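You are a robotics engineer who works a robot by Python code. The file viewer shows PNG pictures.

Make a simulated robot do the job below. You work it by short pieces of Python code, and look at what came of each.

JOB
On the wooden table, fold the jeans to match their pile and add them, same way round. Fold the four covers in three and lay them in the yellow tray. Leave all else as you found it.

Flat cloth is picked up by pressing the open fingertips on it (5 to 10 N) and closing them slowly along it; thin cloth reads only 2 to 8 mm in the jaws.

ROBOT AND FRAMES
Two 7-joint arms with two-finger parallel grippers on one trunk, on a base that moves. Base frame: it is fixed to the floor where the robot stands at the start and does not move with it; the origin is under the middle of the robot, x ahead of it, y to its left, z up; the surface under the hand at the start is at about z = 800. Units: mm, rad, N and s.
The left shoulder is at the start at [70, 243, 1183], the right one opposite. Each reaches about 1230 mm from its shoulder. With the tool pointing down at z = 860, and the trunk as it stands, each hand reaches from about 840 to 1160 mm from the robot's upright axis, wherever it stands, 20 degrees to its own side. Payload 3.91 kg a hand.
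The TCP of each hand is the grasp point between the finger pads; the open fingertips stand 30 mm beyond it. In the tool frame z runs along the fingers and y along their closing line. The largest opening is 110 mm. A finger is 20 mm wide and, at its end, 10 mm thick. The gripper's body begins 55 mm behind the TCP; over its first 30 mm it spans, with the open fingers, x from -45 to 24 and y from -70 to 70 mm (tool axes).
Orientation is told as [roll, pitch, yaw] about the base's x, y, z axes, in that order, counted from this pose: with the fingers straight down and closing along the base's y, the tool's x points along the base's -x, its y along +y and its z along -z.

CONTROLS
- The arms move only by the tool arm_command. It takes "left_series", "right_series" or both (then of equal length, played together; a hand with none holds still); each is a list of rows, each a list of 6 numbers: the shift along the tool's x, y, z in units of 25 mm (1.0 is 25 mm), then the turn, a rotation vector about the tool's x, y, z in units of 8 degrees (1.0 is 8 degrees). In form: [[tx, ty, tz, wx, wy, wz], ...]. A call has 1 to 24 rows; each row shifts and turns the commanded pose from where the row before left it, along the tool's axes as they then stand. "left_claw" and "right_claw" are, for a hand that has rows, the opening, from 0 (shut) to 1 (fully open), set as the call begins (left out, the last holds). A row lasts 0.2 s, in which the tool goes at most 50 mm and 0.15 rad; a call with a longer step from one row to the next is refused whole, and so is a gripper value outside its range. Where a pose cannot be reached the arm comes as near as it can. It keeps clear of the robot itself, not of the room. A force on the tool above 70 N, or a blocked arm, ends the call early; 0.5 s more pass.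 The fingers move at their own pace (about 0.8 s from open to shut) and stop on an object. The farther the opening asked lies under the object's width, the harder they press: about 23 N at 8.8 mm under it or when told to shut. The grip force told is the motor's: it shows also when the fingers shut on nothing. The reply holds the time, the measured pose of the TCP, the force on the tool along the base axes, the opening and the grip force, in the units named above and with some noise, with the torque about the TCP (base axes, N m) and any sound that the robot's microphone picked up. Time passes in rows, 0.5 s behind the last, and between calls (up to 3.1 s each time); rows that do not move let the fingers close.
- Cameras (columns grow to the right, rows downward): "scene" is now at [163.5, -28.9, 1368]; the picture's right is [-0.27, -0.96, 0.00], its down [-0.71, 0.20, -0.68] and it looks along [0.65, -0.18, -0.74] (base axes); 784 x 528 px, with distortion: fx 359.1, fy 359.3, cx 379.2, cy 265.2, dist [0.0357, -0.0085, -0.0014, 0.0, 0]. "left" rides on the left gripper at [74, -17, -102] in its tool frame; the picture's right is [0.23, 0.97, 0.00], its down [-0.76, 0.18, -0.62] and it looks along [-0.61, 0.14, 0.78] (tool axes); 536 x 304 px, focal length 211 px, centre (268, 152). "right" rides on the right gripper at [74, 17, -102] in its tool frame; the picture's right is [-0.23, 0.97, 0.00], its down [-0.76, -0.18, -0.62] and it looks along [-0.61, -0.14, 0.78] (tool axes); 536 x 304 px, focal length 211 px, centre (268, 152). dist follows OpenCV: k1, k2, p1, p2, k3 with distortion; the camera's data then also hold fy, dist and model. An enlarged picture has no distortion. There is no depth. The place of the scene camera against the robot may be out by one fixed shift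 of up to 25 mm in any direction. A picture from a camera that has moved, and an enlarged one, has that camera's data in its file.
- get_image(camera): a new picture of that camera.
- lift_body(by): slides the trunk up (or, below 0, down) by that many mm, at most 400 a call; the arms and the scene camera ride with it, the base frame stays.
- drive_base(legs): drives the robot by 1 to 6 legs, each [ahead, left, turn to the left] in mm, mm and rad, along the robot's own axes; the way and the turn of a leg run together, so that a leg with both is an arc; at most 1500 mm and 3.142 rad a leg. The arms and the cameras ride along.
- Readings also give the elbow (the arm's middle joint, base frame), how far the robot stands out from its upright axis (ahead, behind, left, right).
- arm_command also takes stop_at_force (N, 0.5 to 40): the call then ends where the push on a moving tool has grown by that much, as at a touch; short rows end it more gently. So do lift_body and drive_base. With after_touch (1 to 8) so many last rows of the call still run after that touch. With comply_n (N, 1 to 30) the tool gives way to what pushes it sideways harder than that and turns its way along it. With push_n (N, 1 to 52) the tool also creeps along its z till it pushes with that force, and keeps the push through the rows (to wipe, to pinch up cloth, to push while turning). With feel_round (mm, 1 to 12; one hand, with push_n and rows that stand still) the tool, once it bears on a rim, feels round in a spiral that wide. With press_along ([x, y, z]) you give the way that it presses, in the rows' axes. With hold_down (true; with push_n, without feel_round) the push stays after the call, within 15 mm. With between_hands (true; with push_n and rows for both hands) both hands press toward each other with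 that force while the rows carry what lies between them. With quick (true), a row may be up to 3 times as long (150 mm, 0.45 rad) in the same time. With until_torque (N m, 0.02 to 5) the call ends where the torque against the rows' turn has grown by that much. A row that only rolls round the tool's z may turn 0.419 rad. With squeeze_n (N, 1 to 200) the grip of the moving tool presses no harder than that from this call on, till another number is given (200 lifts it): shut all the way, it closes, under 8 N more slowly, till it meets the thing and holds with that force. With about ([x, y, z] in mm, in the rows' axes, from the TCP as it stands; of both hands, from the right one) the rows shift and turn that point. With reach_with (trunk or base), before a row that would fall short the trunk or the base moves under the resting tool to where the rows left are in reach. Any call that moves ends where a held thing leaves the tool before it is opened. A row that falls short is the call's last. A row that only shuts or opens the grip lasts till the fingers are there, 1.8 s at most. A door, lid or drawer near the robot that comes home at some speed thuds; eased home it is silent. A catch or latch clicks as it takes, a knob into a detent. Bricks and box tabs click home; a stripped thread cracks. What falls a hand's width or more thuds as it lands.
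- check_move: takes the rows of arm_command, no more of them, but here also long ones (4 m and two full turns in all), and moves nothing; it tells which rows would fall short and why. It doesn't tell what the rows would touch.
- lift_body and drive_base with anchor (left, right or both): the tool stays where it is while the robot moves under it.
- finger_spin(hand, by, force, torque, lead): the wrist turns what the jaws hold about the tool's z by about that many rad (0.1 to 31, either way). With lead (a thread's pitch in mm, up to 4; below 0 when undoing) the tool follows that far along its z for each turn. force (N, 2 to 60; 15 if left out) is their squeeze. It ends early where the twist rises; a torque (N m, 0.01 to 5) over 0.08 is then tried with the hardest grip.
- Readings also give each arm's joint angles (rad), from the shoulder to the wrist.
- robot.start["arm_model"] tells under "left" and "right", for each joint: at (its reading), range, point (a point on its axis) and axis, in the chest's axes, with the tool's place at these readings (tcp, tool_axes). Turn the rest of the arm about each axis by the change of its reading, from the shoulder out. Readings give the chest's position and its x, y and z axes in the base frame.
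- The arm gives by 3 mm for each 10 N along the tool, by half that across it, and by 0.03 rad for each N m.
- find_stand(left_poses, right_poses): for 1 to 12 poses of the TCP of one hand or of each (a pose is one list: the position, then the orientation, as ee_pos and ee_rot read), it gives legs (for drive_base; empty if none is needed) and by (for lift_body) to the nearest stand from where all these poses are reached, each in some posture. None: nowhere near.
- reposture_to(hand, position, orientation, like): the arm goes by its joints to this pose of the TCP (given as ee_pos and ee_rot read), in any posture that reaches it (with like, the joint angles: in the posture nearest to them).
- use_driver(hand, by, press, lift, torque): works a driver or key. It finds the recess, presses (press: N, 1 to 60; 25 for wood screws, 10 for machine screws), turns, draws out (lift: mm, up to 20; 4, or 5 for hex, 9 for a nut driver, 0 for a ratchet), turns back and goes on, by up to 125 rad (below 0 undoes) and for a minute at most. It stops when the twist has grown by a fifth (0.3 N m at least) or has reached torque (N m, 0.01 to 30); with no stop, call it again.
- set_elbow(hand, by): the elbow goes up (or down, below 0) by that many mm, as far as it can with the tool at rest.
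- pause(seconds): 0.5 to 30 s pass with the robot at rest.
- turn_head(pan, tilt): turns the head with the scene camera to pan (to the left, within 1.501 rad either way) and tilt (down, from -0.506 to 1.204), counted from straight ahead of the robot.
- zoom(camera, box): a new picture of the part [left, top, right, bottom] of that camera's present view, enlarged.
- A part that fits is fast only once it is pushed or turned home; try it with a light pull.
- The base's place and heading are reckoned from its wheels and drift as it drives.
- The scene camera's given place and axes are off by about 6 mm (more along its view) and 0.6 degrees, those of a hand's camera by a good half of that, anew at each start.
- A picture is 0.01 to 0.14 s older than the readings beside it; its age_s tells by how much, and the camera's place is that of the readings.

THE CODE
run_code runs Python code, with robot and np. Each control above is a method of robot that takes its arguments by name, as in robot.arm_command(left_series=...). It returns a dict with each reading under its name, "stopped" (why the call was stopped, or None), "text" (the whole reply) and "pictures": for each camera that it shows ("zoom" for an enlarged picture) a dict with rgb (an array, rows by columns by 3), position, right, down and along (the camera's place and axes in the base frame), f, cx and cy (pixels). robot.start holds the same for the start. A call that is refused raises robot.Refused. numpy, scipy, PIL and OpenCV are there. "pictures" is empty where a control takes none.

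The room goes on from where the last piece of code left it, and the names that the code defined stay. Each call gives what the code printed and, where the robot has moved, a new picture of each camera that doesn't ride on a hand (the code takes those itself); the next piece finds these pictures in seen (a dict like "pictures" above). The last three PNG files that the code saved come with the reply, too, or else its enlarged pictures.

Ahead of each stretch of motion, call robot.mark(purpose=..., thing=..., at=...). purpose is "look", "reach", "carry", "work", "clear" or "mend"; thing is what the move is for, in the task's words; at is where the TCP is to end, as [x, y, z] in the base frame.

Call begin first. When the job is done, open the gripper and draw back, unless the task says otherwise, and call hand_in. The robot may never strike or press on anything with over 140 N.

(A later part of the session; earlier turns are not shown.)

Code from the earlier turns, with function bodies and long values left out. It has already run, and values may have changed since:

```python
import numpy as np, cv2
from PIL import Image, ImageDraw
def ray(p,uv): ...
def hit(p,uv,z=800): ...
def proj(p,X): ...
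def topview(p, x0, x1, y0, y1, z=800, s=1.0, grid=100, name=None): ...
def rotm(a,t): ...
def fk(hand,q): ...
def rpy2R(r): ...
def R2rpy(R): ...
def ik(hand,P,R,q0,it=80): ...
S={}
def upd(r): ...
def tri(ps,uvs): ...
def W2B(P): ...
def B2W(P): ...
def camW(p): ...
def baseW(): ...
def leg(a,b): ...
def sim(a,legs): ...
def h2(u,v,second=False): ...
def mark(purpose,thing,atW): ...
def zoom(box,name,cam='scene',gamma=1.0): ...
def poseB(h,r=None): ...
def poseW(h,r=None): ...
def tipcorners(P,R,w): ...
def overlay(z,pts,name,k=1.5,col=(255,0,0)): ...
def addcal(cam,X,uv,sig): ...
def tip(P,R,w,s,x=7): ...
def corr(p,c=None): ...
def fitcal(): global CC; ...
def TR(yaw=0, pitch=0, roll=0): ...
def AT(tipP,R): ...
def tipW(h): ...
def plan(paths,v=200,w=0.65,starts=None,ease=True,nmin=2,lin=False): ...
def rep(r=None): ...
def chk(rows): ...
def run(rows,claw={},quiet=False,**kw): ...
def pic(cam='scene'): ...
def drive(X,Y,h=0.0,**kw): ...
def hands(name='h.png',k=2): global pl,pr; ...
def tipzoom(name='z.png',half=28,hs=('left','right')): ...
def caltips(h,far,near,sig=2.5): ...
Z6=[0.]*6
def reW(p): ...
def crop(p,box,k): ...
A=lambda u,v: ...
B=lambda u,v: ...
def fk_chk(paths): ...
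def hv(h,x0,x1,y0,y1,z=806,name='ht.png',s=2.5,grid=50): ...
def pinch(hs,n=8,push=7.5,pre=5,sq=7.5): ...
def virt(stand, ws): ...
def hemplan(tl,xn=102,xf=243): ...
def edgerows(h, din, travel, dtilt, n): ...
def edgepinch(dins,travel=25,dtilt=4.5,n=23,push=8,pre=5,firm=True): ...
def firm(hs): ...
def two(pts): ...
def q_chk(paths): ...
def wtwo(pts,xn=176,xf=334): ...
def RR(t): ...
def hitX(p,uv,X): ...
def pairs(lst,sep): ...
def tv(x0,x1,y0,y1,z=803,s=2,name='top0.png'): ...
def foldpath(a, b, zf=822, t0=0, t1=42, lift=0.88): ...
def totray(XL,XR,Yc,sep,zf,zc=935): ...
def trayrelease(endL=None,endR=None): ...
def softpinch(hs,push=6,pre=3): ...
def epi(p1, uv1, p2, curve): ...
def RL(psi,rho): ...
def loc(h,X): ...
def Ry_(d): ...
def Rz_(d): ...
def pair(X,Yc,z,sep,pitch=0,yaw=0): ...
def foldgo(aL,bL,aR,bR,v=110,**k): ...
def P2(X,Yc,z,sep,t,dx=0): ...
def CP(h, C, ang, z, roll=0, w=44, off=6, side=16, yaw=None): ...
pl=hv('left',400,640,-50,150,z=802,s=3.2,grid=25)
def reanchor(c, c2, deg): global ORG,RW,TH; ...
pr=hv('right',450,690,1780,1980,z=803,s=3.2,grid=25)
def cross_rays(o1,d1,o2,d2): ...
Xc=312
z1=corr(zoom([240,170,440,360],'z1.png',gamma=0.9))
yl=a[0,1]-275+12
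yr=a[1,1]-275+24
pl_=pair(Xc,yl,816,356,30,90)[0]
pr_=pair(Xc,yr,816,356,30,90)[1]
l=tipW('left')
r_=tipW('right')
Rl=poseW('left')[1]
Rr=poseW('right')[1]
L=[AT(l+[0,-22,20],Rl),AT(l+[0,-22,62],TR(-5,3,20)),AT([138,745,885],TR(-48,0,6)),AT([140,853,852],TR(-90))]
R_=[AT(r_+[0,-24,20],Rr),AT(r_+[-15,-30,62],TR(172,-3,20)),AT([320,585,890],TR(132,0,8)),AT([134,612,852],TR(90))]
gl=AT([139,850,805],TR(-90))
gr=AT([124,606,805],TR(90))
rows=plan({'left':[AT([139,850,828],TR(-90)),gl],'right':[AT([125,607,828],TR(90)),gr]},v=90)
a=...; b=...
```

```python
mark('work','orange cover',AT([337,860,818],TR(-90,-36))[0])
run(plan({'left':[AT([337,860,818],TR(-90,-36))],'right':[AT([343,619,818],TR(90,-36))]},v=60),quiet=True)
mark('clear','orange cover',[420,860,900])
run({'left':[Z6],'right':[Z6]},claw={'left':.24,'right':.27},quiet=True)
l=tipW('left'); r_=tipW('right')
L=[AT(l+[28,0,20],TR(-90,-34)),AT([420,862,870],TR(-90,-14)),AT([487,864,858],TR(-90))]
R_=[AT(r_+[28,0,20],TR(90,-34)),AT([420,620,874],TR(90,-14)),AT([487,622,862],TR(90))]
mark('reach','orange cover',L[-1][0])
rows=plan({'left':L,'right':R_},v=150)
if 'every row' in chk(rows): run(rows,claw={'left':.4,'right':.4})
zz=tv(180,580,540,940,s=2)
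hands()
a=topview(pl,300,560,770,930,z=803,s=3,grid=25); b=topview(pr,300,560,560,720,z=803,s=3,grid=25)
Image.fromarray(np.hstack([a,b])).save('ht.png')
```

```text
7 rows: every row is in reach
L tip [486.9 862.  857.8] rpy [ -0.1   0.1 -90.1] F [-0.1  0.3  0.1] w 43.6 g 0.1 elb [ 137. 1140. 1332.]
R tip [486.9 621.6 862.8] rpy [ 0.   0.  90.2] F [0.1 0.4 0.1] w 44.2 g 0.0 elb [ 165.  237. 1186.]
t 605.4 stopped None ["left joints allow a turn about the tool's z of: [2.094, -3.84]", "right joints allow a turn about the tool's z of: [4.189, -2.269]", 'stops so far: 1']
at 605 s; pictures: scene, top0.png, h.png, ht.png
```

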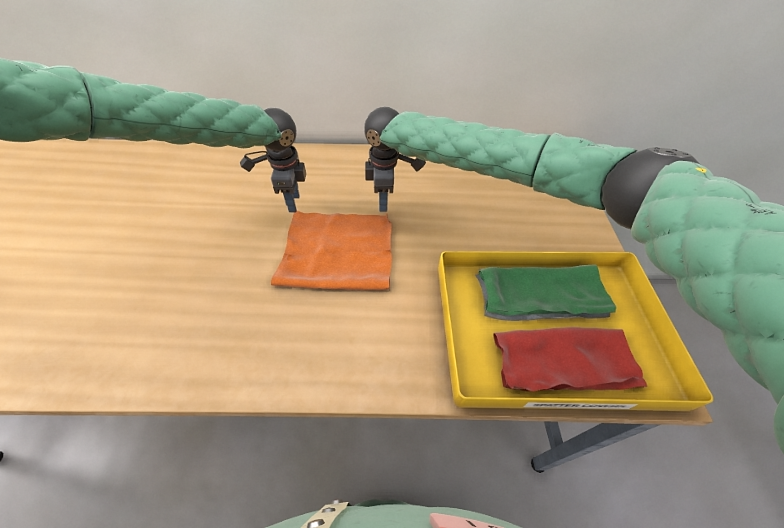

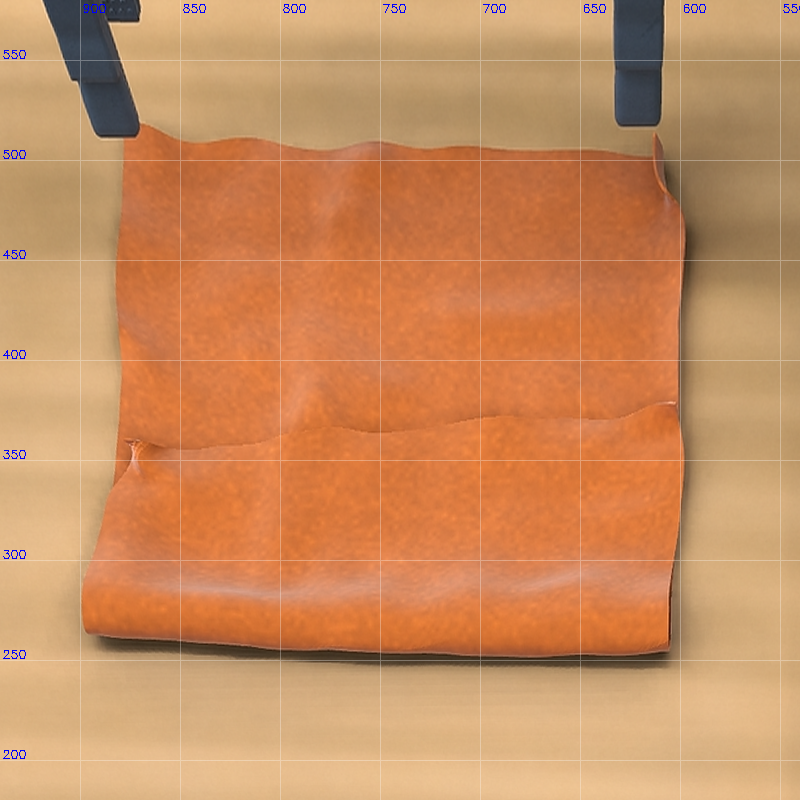

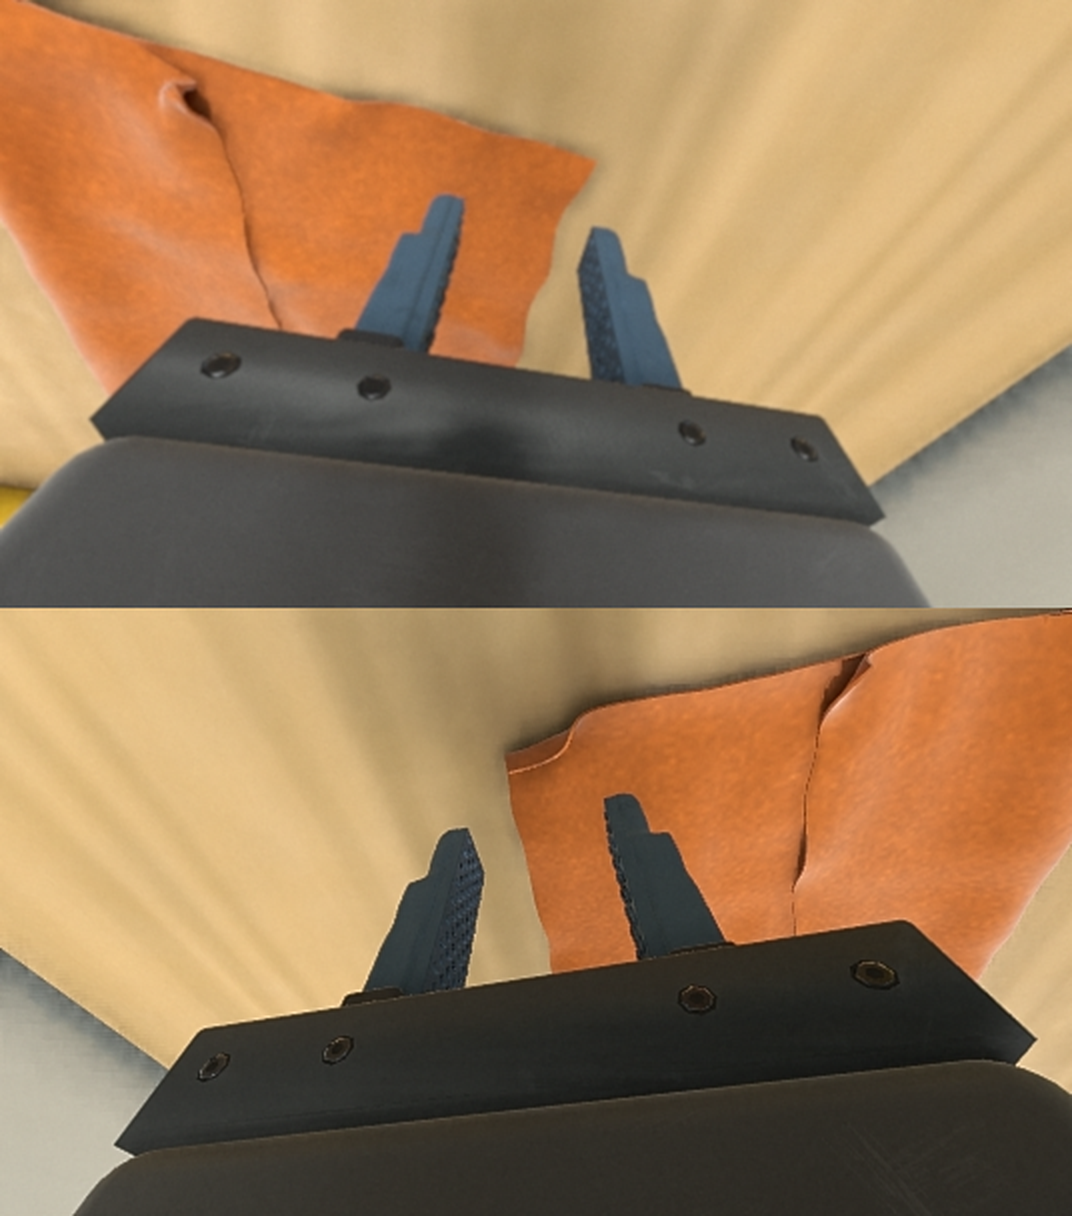

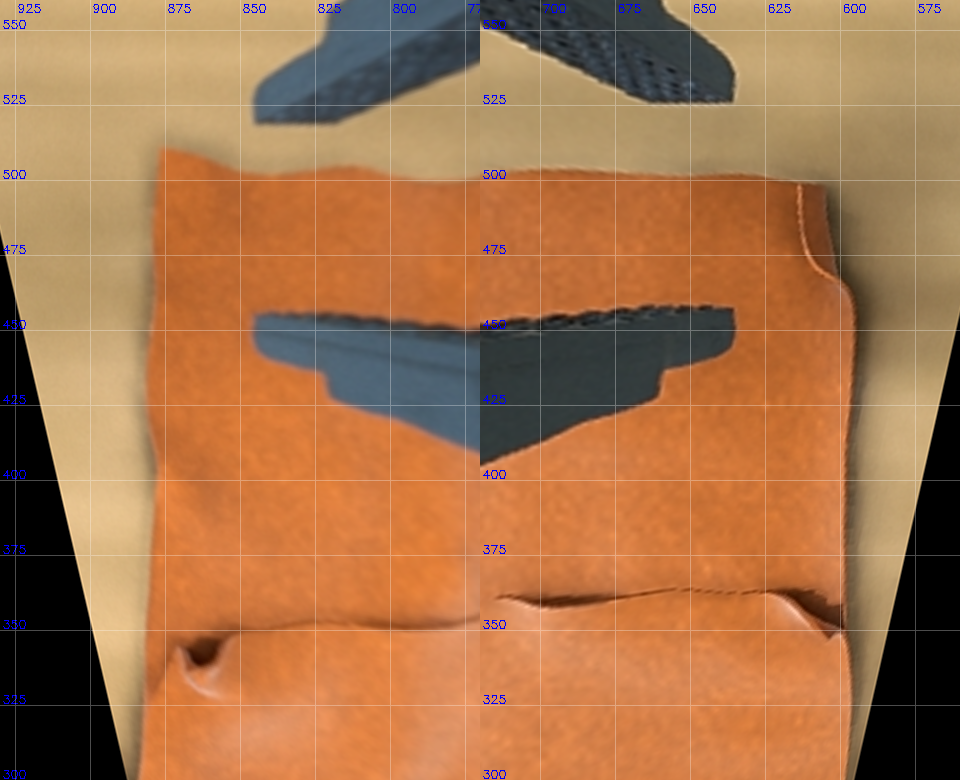

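```python
gl=AT([494,862,805],TR(-90)); gr=AT([486,627,805],TR(90))
mark('reach','orange cover',gl[0])
rows=plan({'left':[AT([494,862,830],TR(-90)),gl],'right':[AT([486,628,832],TR(90)),gr]},v=90)
run(rows,quiet=True)
edgepinch({'left':[-1,0,0],'right':[-1,0,0]},travel=18,dtilt=0,n=18,push=7,pre=3,firm=False)
run({'left':[Z6],'right':[Z6]},claw={'left':0,'right':0},squeeze_n=12)
hands('h0.png')
if S['left_width']>1.5 and S['right_width']>1.5:
    mark('work','orange cover',AT([277,871,827],TR(-90,40))[0])
    foldgo(tipW('left')[:2],(277,871),tipW('right')[:2],(274,634),zf=828,t1=40)
    hands()
    zz=tv(180,580,540,940,s=2,z=812)
```

```text
pressed [(array([494.1, 862.6, 801.9]), [1.3, -0.1, 7.1], [0.16, -0.12, -0.05]), (array([486. , 628. , 801.4]), [0.3, 0.1, 6.7], [0.23, 0.06, 0.02])]
soft 611.6 [(array([477.6, 862.2, 802. ]), 3.4, 7.9), (array([469.4, 628.4, 801.5]), 10.9, 7.9)]
L tip [477.5 862.5 802. ] rpy [ -0.1  -0.1 -90. ] F [ 1.1 -0.7  5.6] w 3.3 g 11.2 elb [ 137. 1131. 1294.]
R tip [468.8 628.5 801.5] rpy [-0.2 -0.  89.7] F [2.4 0.1 7.7] w 10.7 g 10.9 elb [ 155.  248. 1156.]
t 612.2 stopped None ['left_mean force: [-0.66, -1.07, 5.79]', 'right_mean force: [-0.26, -2.26, 7.7]', "left joints allow a turn about the tool's z of: [2.094, -3.84]", "right joints allow a turn about the tool's z of: [4.189, -2.269]", 'stops so far: 1']
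14 rows: every row is in reach
L tip [275.7 871.6 824.7] rpy [ 40.1   0.2 -90. ] F [ 0.3 -0.  -0.1] w 3.1 g 10.4 elb [   4. 1273. 1267.]
R tip [272.6 633.3 825.3] rpy [-39.7  -0.3  90.2] F [ 0.   0.2 -0.1] w 9.8 g 11.3 elb [  93.  144. 1117.]
t 615.5 stopped None ["left joints allow a turn about the tool's z of: [3.491, -4.712]", "right joints allow a turn about the tool's z of: [4.189, -3.84]", 'stops so far: 1']
at 615 s; pictures: scene, h0.png, h.png, top0.png
```

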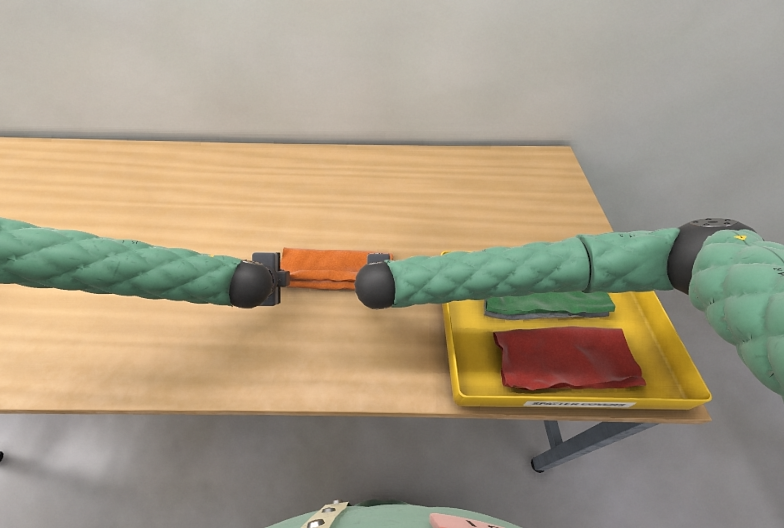

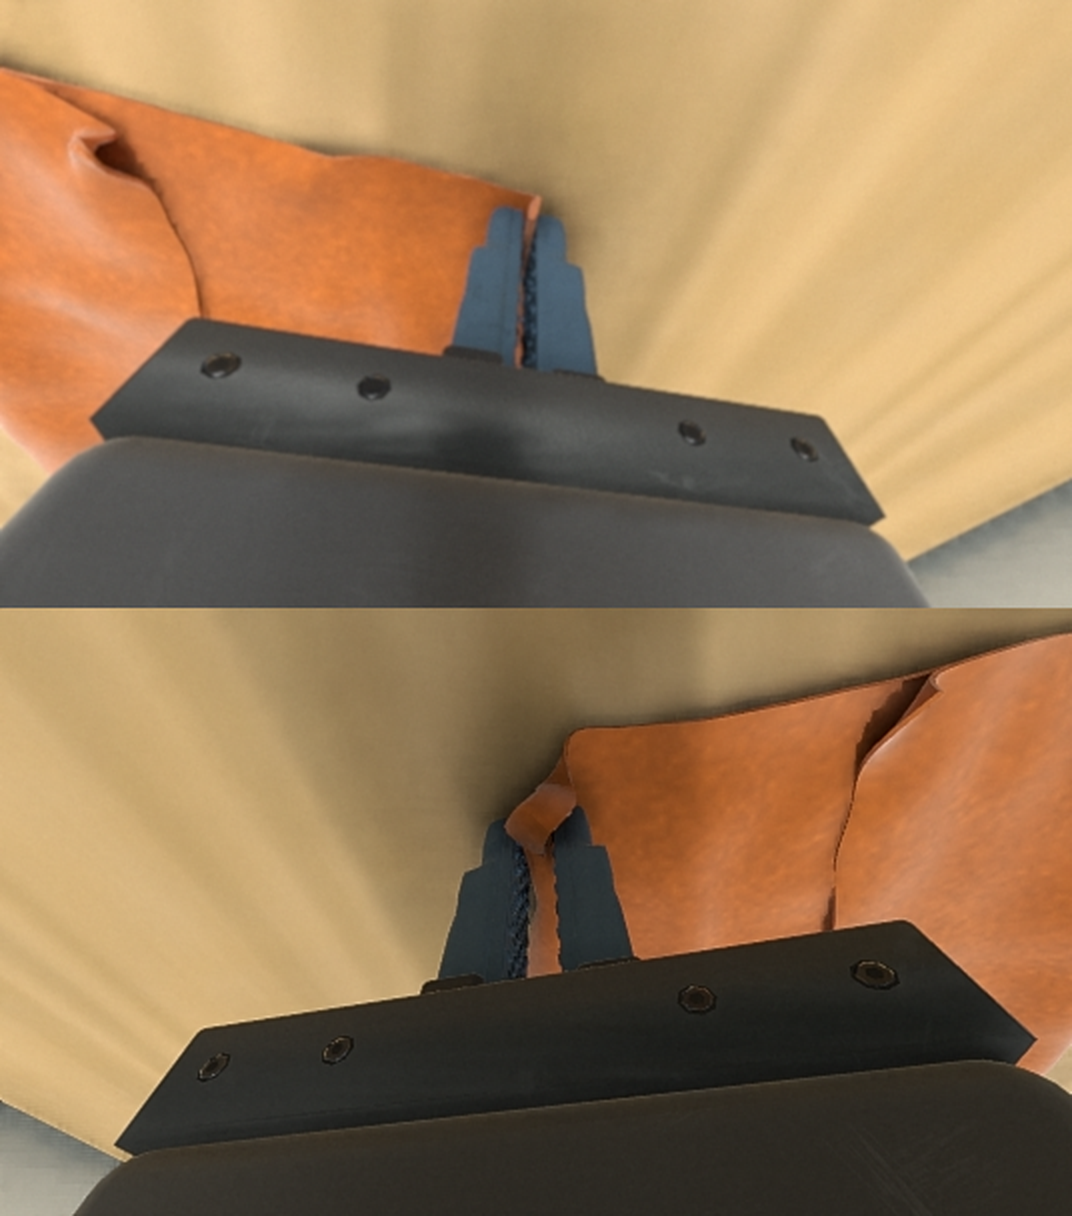

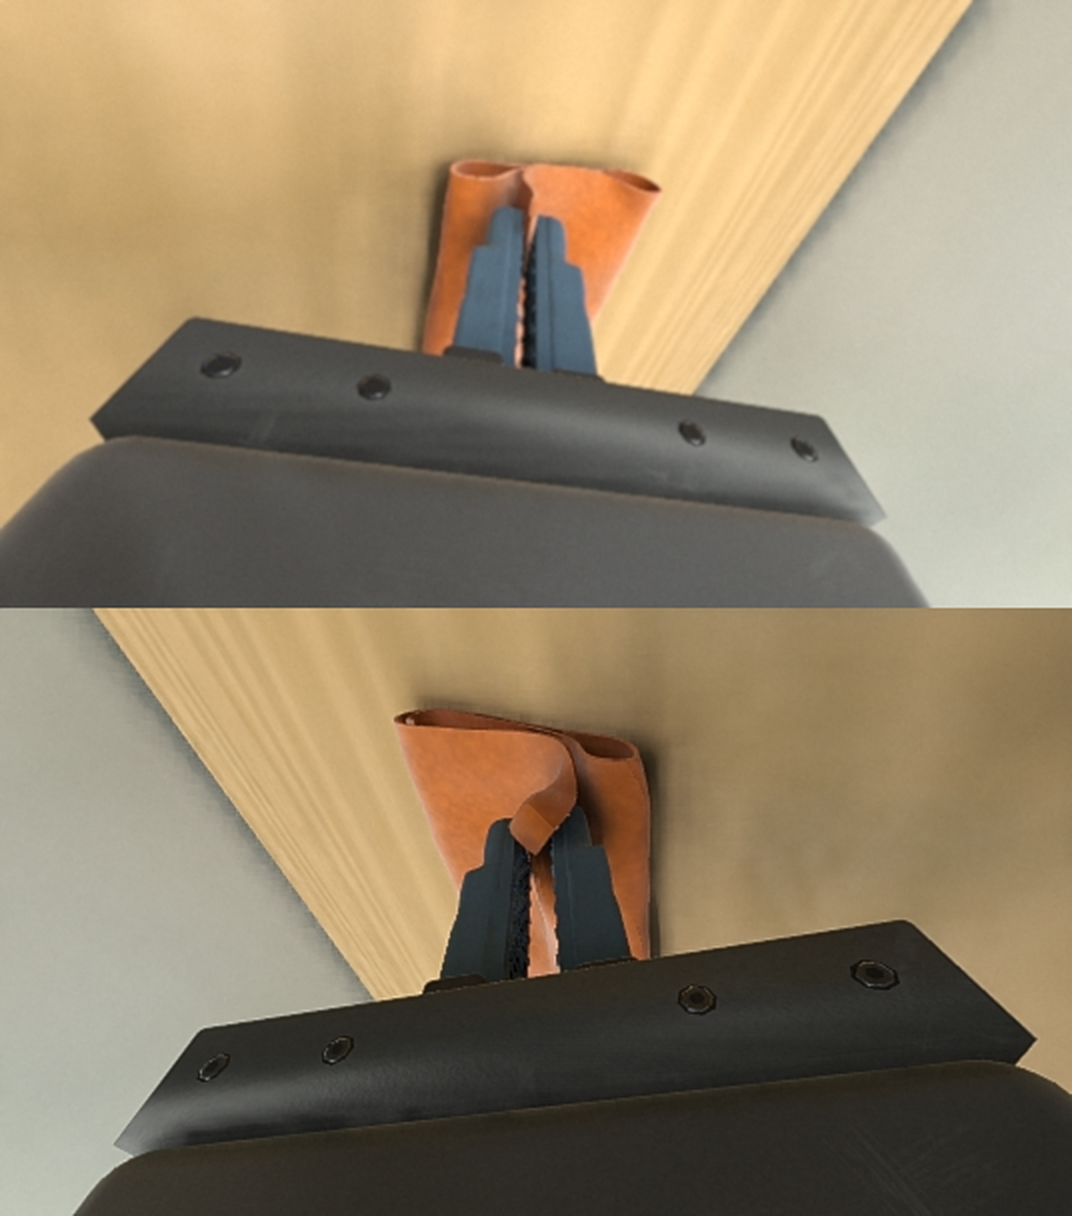

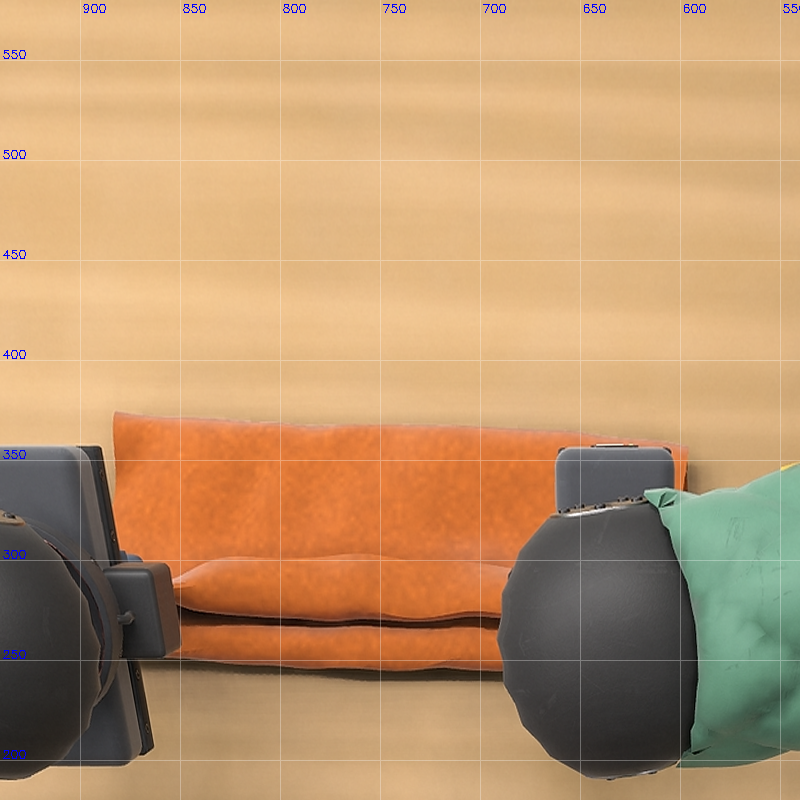

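```python
l=tipW('left'); r_=tipW('right')
mark('clear','orange cover',[310,870,900])
L=[AT(l+[-9,0,12],TR(-90,38)),AT(l+[-26,2,42],TR(-85,30)),AT([280,874,886],TR(-40,12)),AT([310,870,866],TR(0,0,-4))]
R_=[AT(r_+[-9,0,12],TR(90,38)),AT(r_+[-26,-3,42],TR(85,30)),AT([274,620,886],TR(40,12)),AT([298,617,866],TR(0,0,4))]
rows=plan({'left':L,'right':R_},v=110,w=0.7)
if 'every row' in chk(rows):
    run({h:[Z6]+rows[h][:4] for h in rows},claw={'left':.22,'right':.26},quiet=True)
    mark('reach','orange cover',L[-1][0])
    run({h:rows[h][4:] for h in rows},claw={'left':.46,'right':.46})
zz=tv(190,440,550,930,s=2.5,z=812)
hands()
a=topview(pl,210,410,790,940,z=808,s=3,grid=25); b=topview(pr,210,410,550,700,z=808,s=3,grid=25)
Image.fromarray(np.hstack([a,b])).save('ht.png')
```

```text
15 rows: every row is in reach
L tip [309.4 870.2 865.9] rpy [-4.1  0.1 -0.1] F [-0.4  0.1 -0.2] w 51.1 g 0.0 elb [  26. 1259. 1281.]
R tip [298.  616.9 866.3] rpy [3.9 0.1 0. ] F [0.2 0.4 0.1] w 50.7 g 0.2 elb [  46.  165. 1041.]
t 620.1 stopped None ["left joints allow a turn about the tool's z of: [4.014, -2.094]", "right joints allow a turn about the tool's z of: [2.269, -4.363]", 'stops so far: 1']
at 620 s; pictures: scene, top0.png, h.png, ht.png
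```

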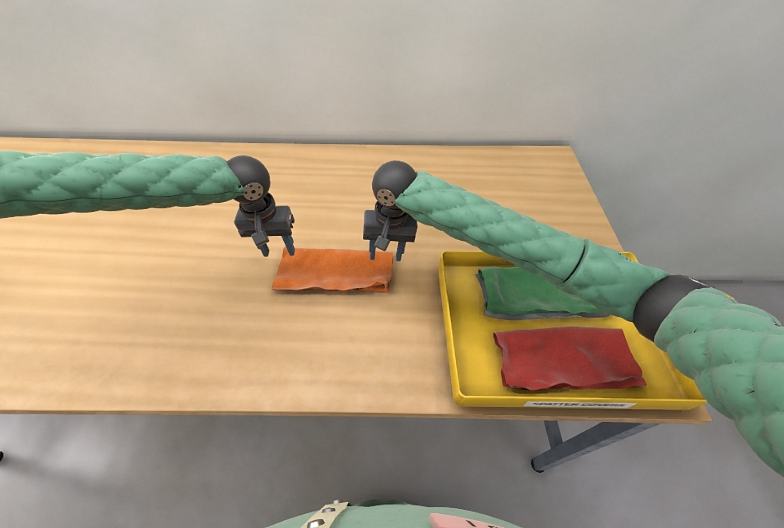

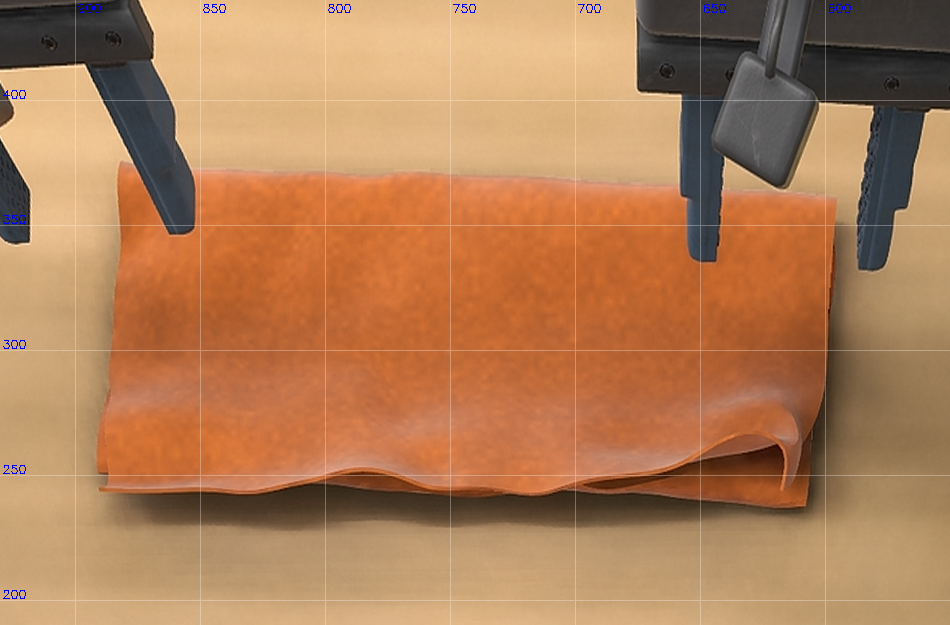

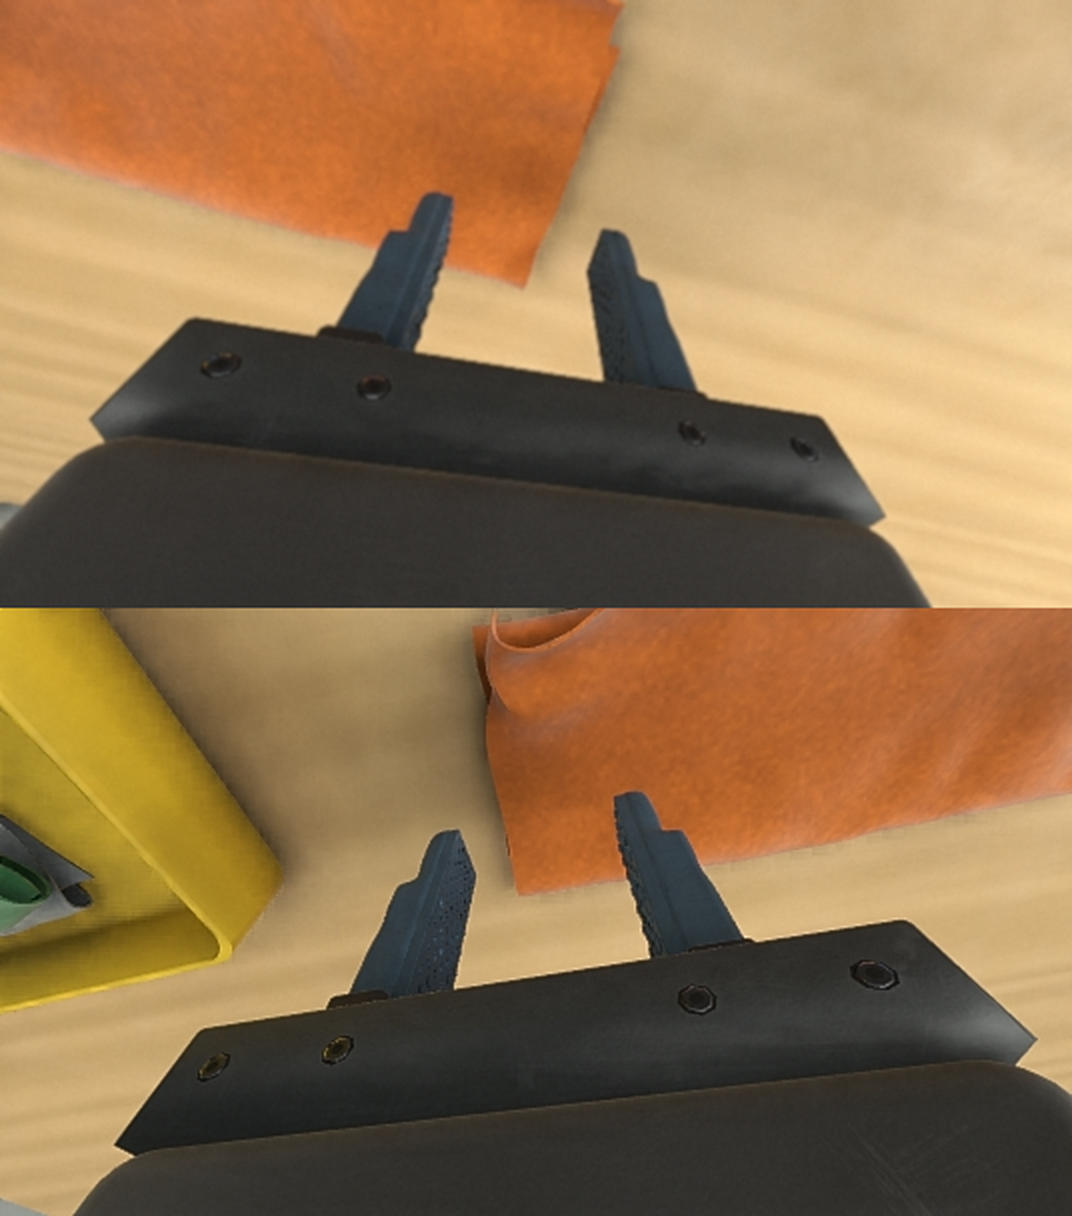

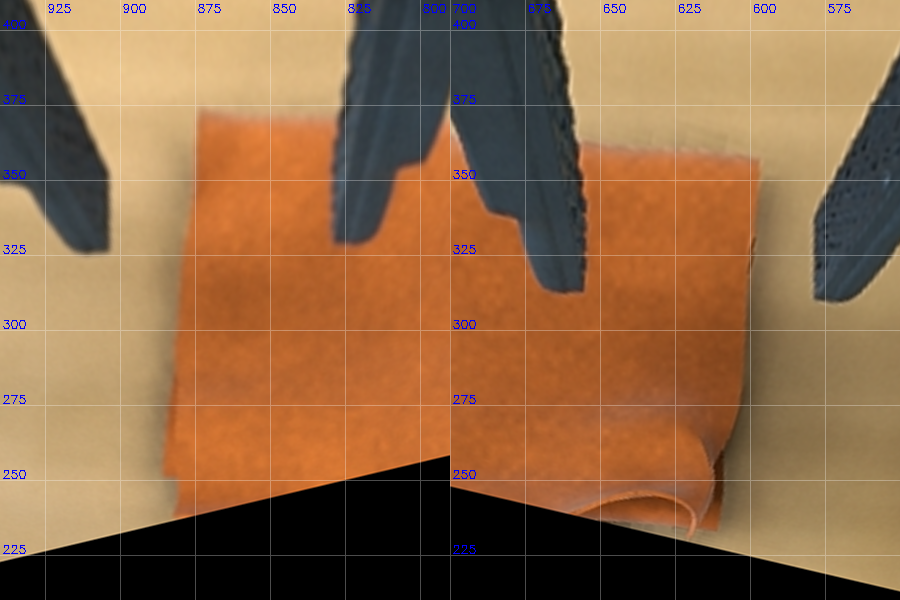

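```python
zt=tv(-60,400,-40,520,z=815,s=1.7)
gl=AT([311,864,808],TR(-3,0,-4)); gr=AT([297,619,808],TR(-3,0,4))
mark('reach','orange cover',gl[0])
rows=plan({'left':[AT([311,866,835],TR(-3,0,-4)),gl],'right':[AT([297,618,835],TR(-3,0,4)),gr]},v=90)
run(rows)
edgepinch({'left':[0,-1,0],'right':[0,1,0]},travel=20,dtilt=5,n=19,push=7,pre=4,firm=False)
run({'left':[Z6],'right':[Z6]},claw={'left':0,'right':0},squeeze_n=12)
if S['left_width']>3 and S['right_width']>3:
    l=tipW('left'); r_=tipW('right')
    mark('carry','orange cover',AT([l[0]-20,l[1]-10,905],TR(0,0,-25))[0])
    rows=plan({'left':[AT(l+[0,1,35],TR(-3,0,-14)),AT([l[0]-20,l[1]-8,905],TR(-1,0,-25))],'right':[AT(r_+[0,-1,37],TR(-3,0,14)),AT([r_[0]-10,r_[1]-14,905],TR(-1,0,25))]},v=110)
    if 'every row' in chk(rows): run(rows)
hands()
z1=corr(zoom([240,190,440,320],'z1.png',gamma=0.9))
```

```text
L tip [311.2 864.2 808.3] rpy [-3.9 -0.4 -3. ] F [-0.2  0.   0. ] w 51.1 g 0.0 elb [  35. 1242. 1251.]
R tip [296.7 619.2 808.3] rpy [ 4.  -0.1 -2.9] F [ 0.2  0.6 -0.2] w 50.7 g 0.1 elb [  29.  172. 1019.]
t 621.5 stopped None ["left joints allow a turn about the tool's z of: [4.014, -2.094]", "right joints allow a turn about the tool's z of: [2.443, -4.363]", 'stops so far: 1']
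pressed [(array([311.8, 863.9, 802.6]), [0.6, 1.0, 8.1], [-0.02, -0.24, -0.01]), (array([296.9, 619.3, 802.4]), [0.1, -0.9, 8.1], [0.19, 0.29, 0.04])]
soft 626.7 [(array([311.3, 844.9, 802.8]), 14.4, 4.9), (array([297.7, 638.9, 802.6]), 14.2, 2.1)]
L tip [311.4 843.  803.2] rpy [-9.  -0.6 -3.2] F [-0.2  0.4  7.4] w 6.0 g 19.0 elb [  32. 1241. 1238.]
R tip [297.6 640.2 803. ] rpy [ 9.2  0.2 -2.9] F [-1.9  0.8  7.7] w 4.6 g 22.5 elb [  22.  180. 1008.]
t 627.6 stopped None ['left_mean force: [1.06, 0.06, 7.52]', 'right_mean force: [-0.09, 0.74, 7.42]', "left joints allow a turn about the tool's z of: [3.84, -2.094]", "right joints allow a turn about the tool's z of: [2.443, -4.363]", 'stops so far: 1']
6 rows: every row is in reach
L tip [291.  835.3 902. ] rpy [-24.6  -0.5  -1. ] F [-0.4 -0.5  0.1] w 5.8 g 11.0 elb [ -22. 1292. 1265.]
R tip [287.6 625.3 902.7] rpy [24.7  0.6 -1.3] F [ 0.   0.7 -0.4] w 5.0 g 12.1 elb [  -3.  128. 1015.]
t 629.5 stopped None ["left joints allow a turn about the tool's z of: [3.665, -2.094]", "right joints allow a turn about the tool's z of: [2.443, -4.189]", 'stops so far: 1']
at 630 s; pictures: scene, top0.png, h.png, z1.png
```

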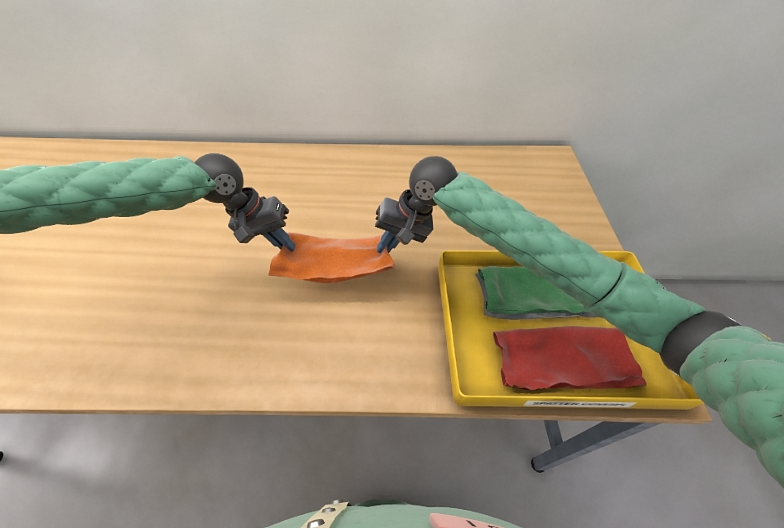

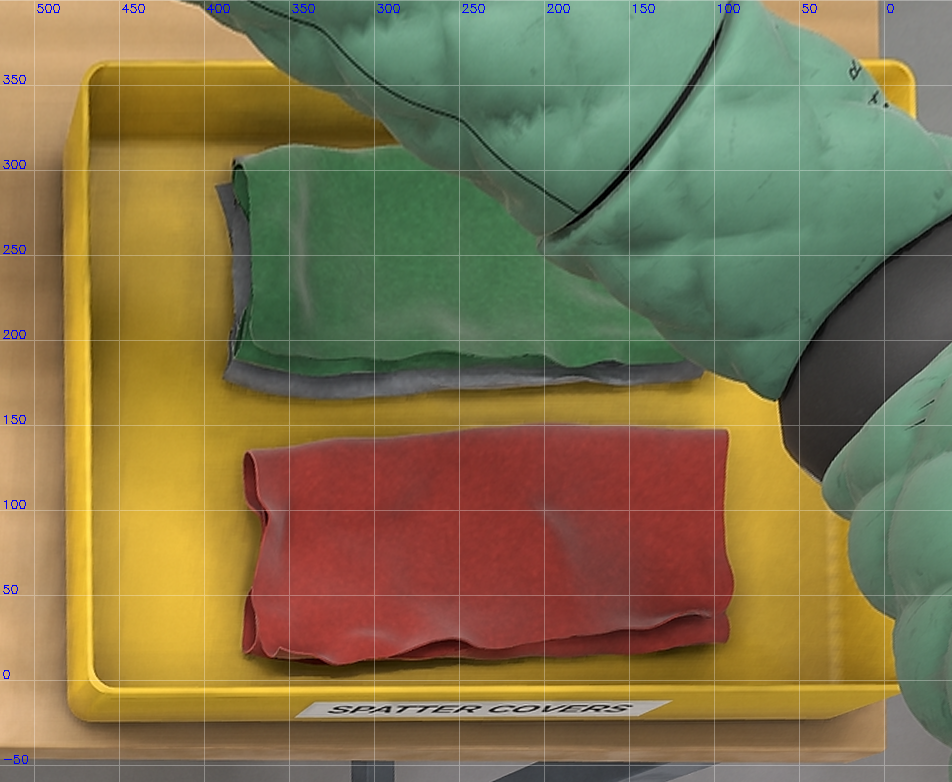

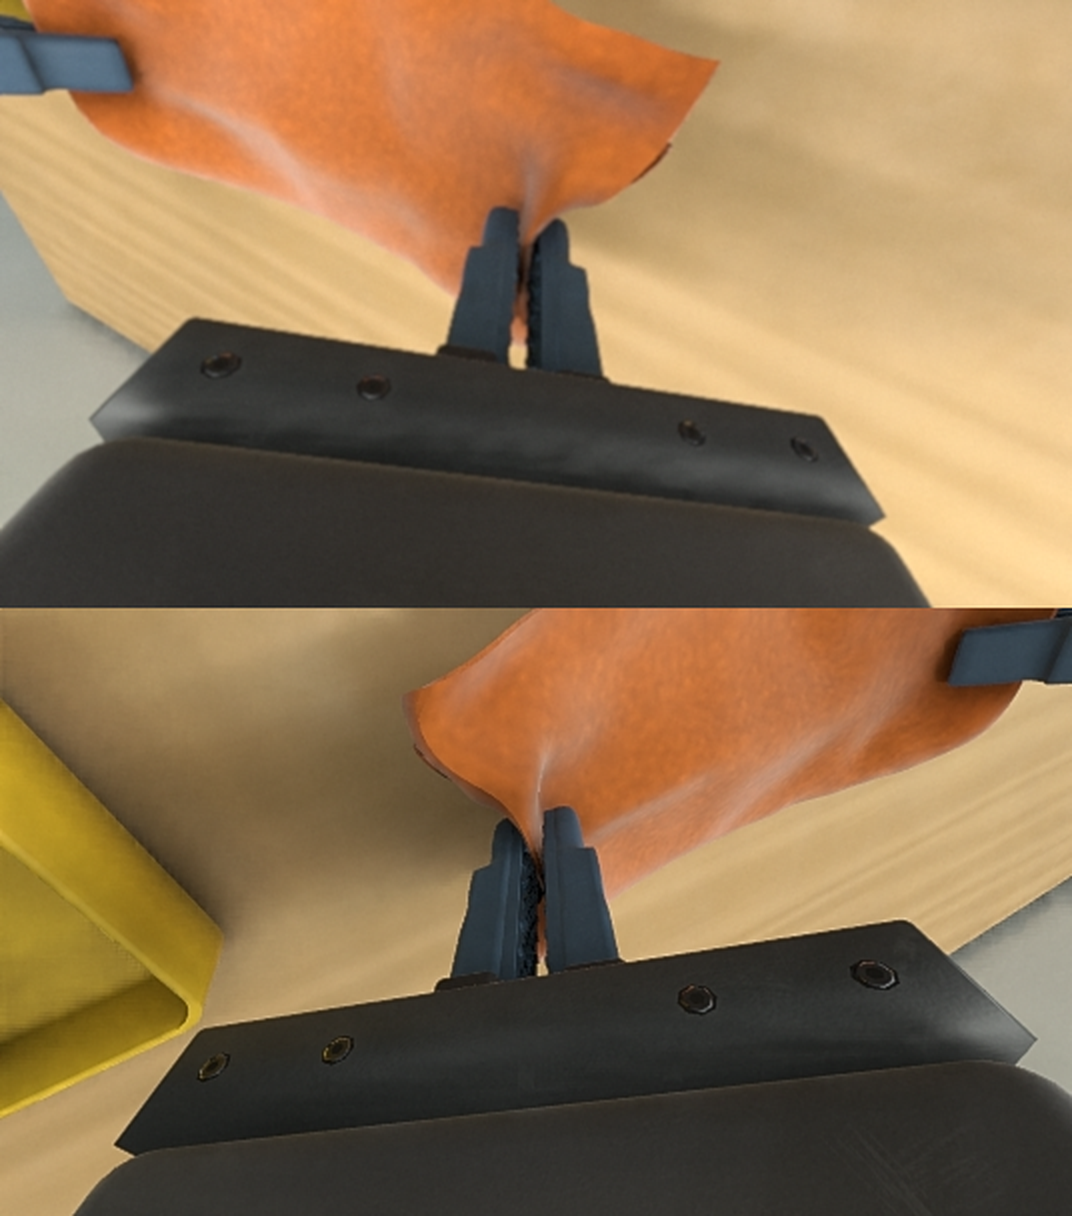

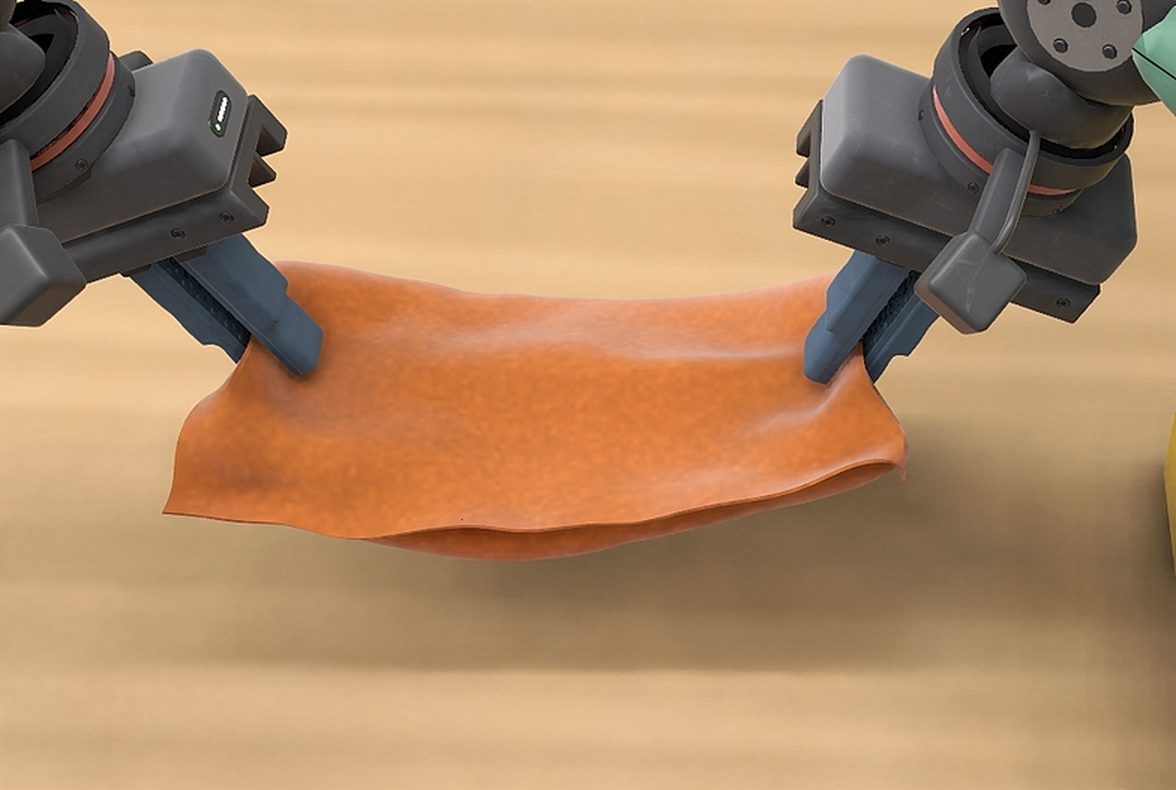

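```python
ps=[P2(235,590,942,210,25,0),P2(108,305,942,210,25,-3),P2(83,237,902,210,26,-4)]
mark('carry','orange cover',P2(82,233,838,210,28,-4)[0][0])
rows=plan({'left':[p[0] for p in ps],'right':[p[1] for p in ps]},v=190)
if 'every row' in chk(rows): run(rows)
if S['right_elbow'][2]>1040 and S['left_elbow'][2]>1040 and not S['stopped']:
    p=P2(82,233,838,210,28,-4)
    run(plan({'left':[p[0]],'right':[p[1]]},v=110))
hands()
zt=tv(-60,400,-40,520,z=820,s=1.7)
```

```text
16 rows: every row is in reach
L tip [ 81.2 340.4 903.3] rpy [-25.9   0.2   0.2] F [-0.6 -0.3 -0.2] w 5.8 g 11.0 elb [ 158.  934. 1141.]
R tip [ 89.1 131.3 899.9] rpy [26.  -0.1  0.2] F [-0.2  0.7  0.2] w 5.0 g 11.8 elb [-293. -171. 1360.]
t 634.3 stopped None ["left joints allow a turn about the tool's z of: [4.712, -1.92]", "right joints allow a turn about the tool's z of: [2.618, -3.142]", 'stops so far: 1']
L tip [ 78.5 338.4 837.7] rpy [-27.9  -0.1   0.2] F [-0.2 -0.1  0.2] w 5.8 g 11.2 elb [ 136.  938. 1103.]
R tip [ 85.8 128.2 838. ] rpy [28.3  0.2  0. ] F [0.2 0.6 0.1] w 5.0 g 11.6 elb [-290. -167. 1314.]
t 635.7 stopped None ["left joints allow a turn about the tool's z of: [6.283, -2.094]", "right joints allow a turn about the tool's z of: [2.793, -3.142]", 'stops so far: 1']
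at 636 s; pictures: scene, h.png, top0.png
```

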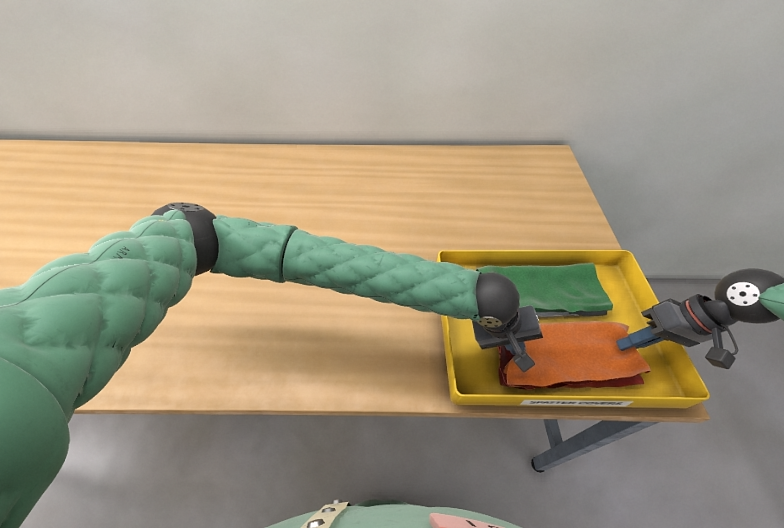

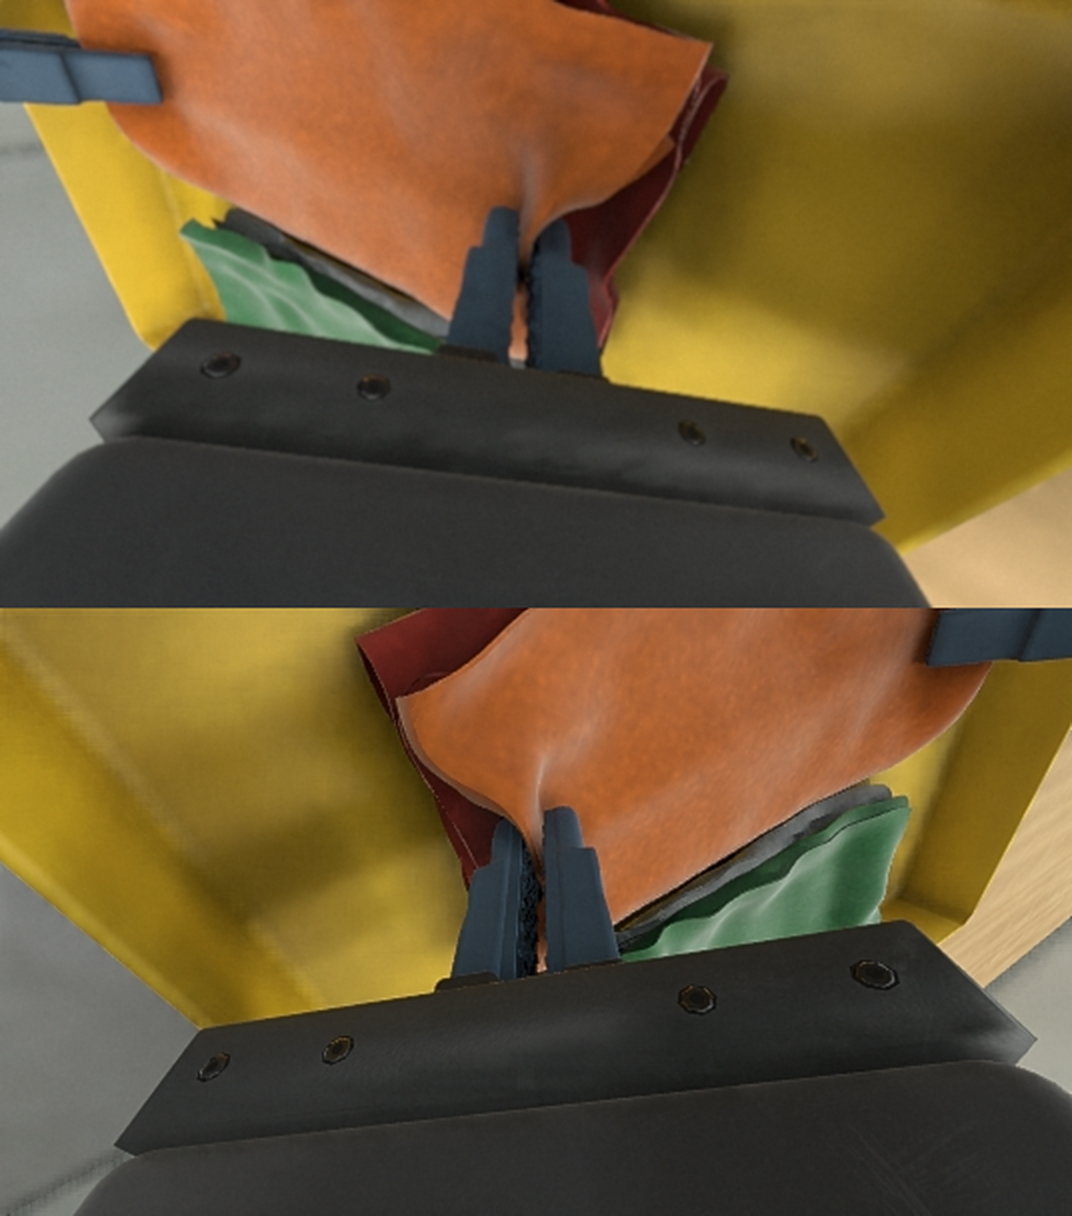

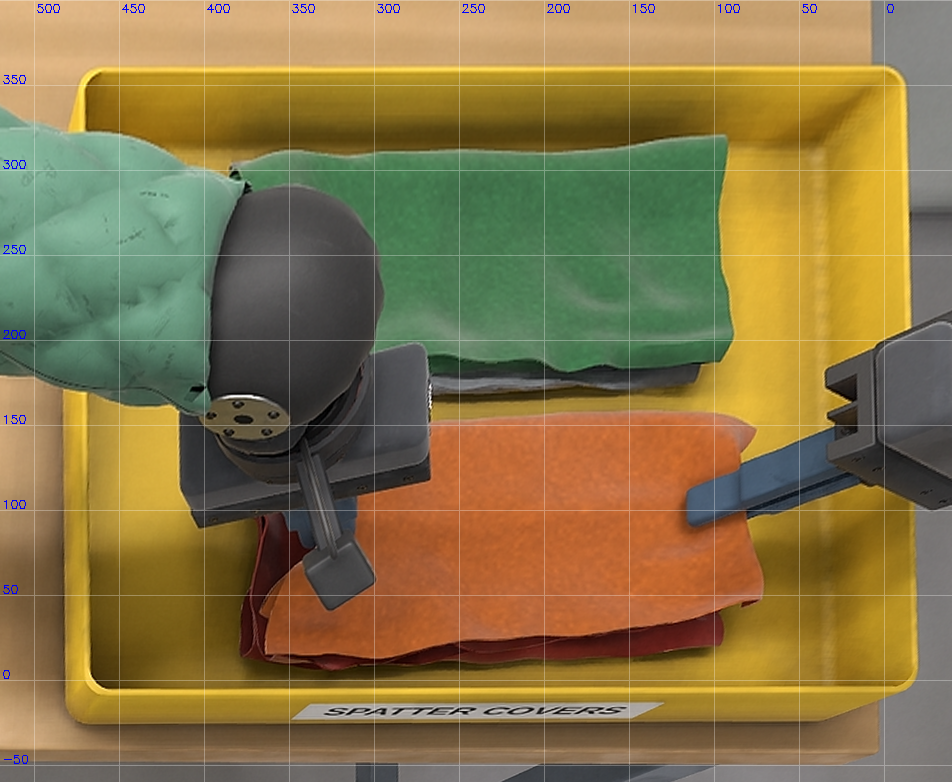

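```python
l=tipW('left'); r_=tipW('right')
L=[AT(l+[0,30,20],TR(0,0,-28)),AT(l+[3,52,80],TR(0,0,-22)),AT([150,620,1000],TR(-8,0,-10)),AT([190,860,1040],TR(-10,0,-5))]
R_=[AT(r_+[0,-30,20],TR(0,0,28)),AT(r_+[3,-48,85],TR(0,0,22)),AT([95,20,1000],TR(5,0,14)),AT([100,-40,1060],TR(8,0,8))]
mark('clear','orange cover',L[-1][0])
rows=plan({'left':L,'right':R_},v=210,w=0.7)
if 'every row' in chk(rows):
    run({'left':[Z6],'right':[Z6]},claw={'left':.27,'right':.27},quiet=True)
    run({h:rows[h][:4] for h in rows},quiet=True)
    run({h:rows[h][4:] for h in rows},claw={'left':.8,'right':.8})
zt=tv(-60,400,-40,520,z=825,s=1.7)
z1=corr(zoom([430,240,720,420],'z1.png',gamma=0.9))
hands()
```

```text
16 rows: every row is in reach
L tip [ 191.1  860.4 1037.5] rpy [ -5.4  -1.  -10.2] F [-0.4  0.1 -0.2] w 88.0 g 0.1 elb [ -44. 1319. 1350.]
R tip [  98.6  -38.9 1060.2] rpy [ 7.8 -1.5  7.7] F [0.1 0.9 0. ] w 88.3 g 0.1 elb [-334. -148. 1537.]
t 641.1 stopped None ["left joints allow a turn about the tool's z of: [3.84, -1.92]", "right joints allow a turn about the tool's z of: [3.665, -2.967]", 'stops so far: 1']
at 641 s; pictures: scene, top0.png, z1.png, h.png
```

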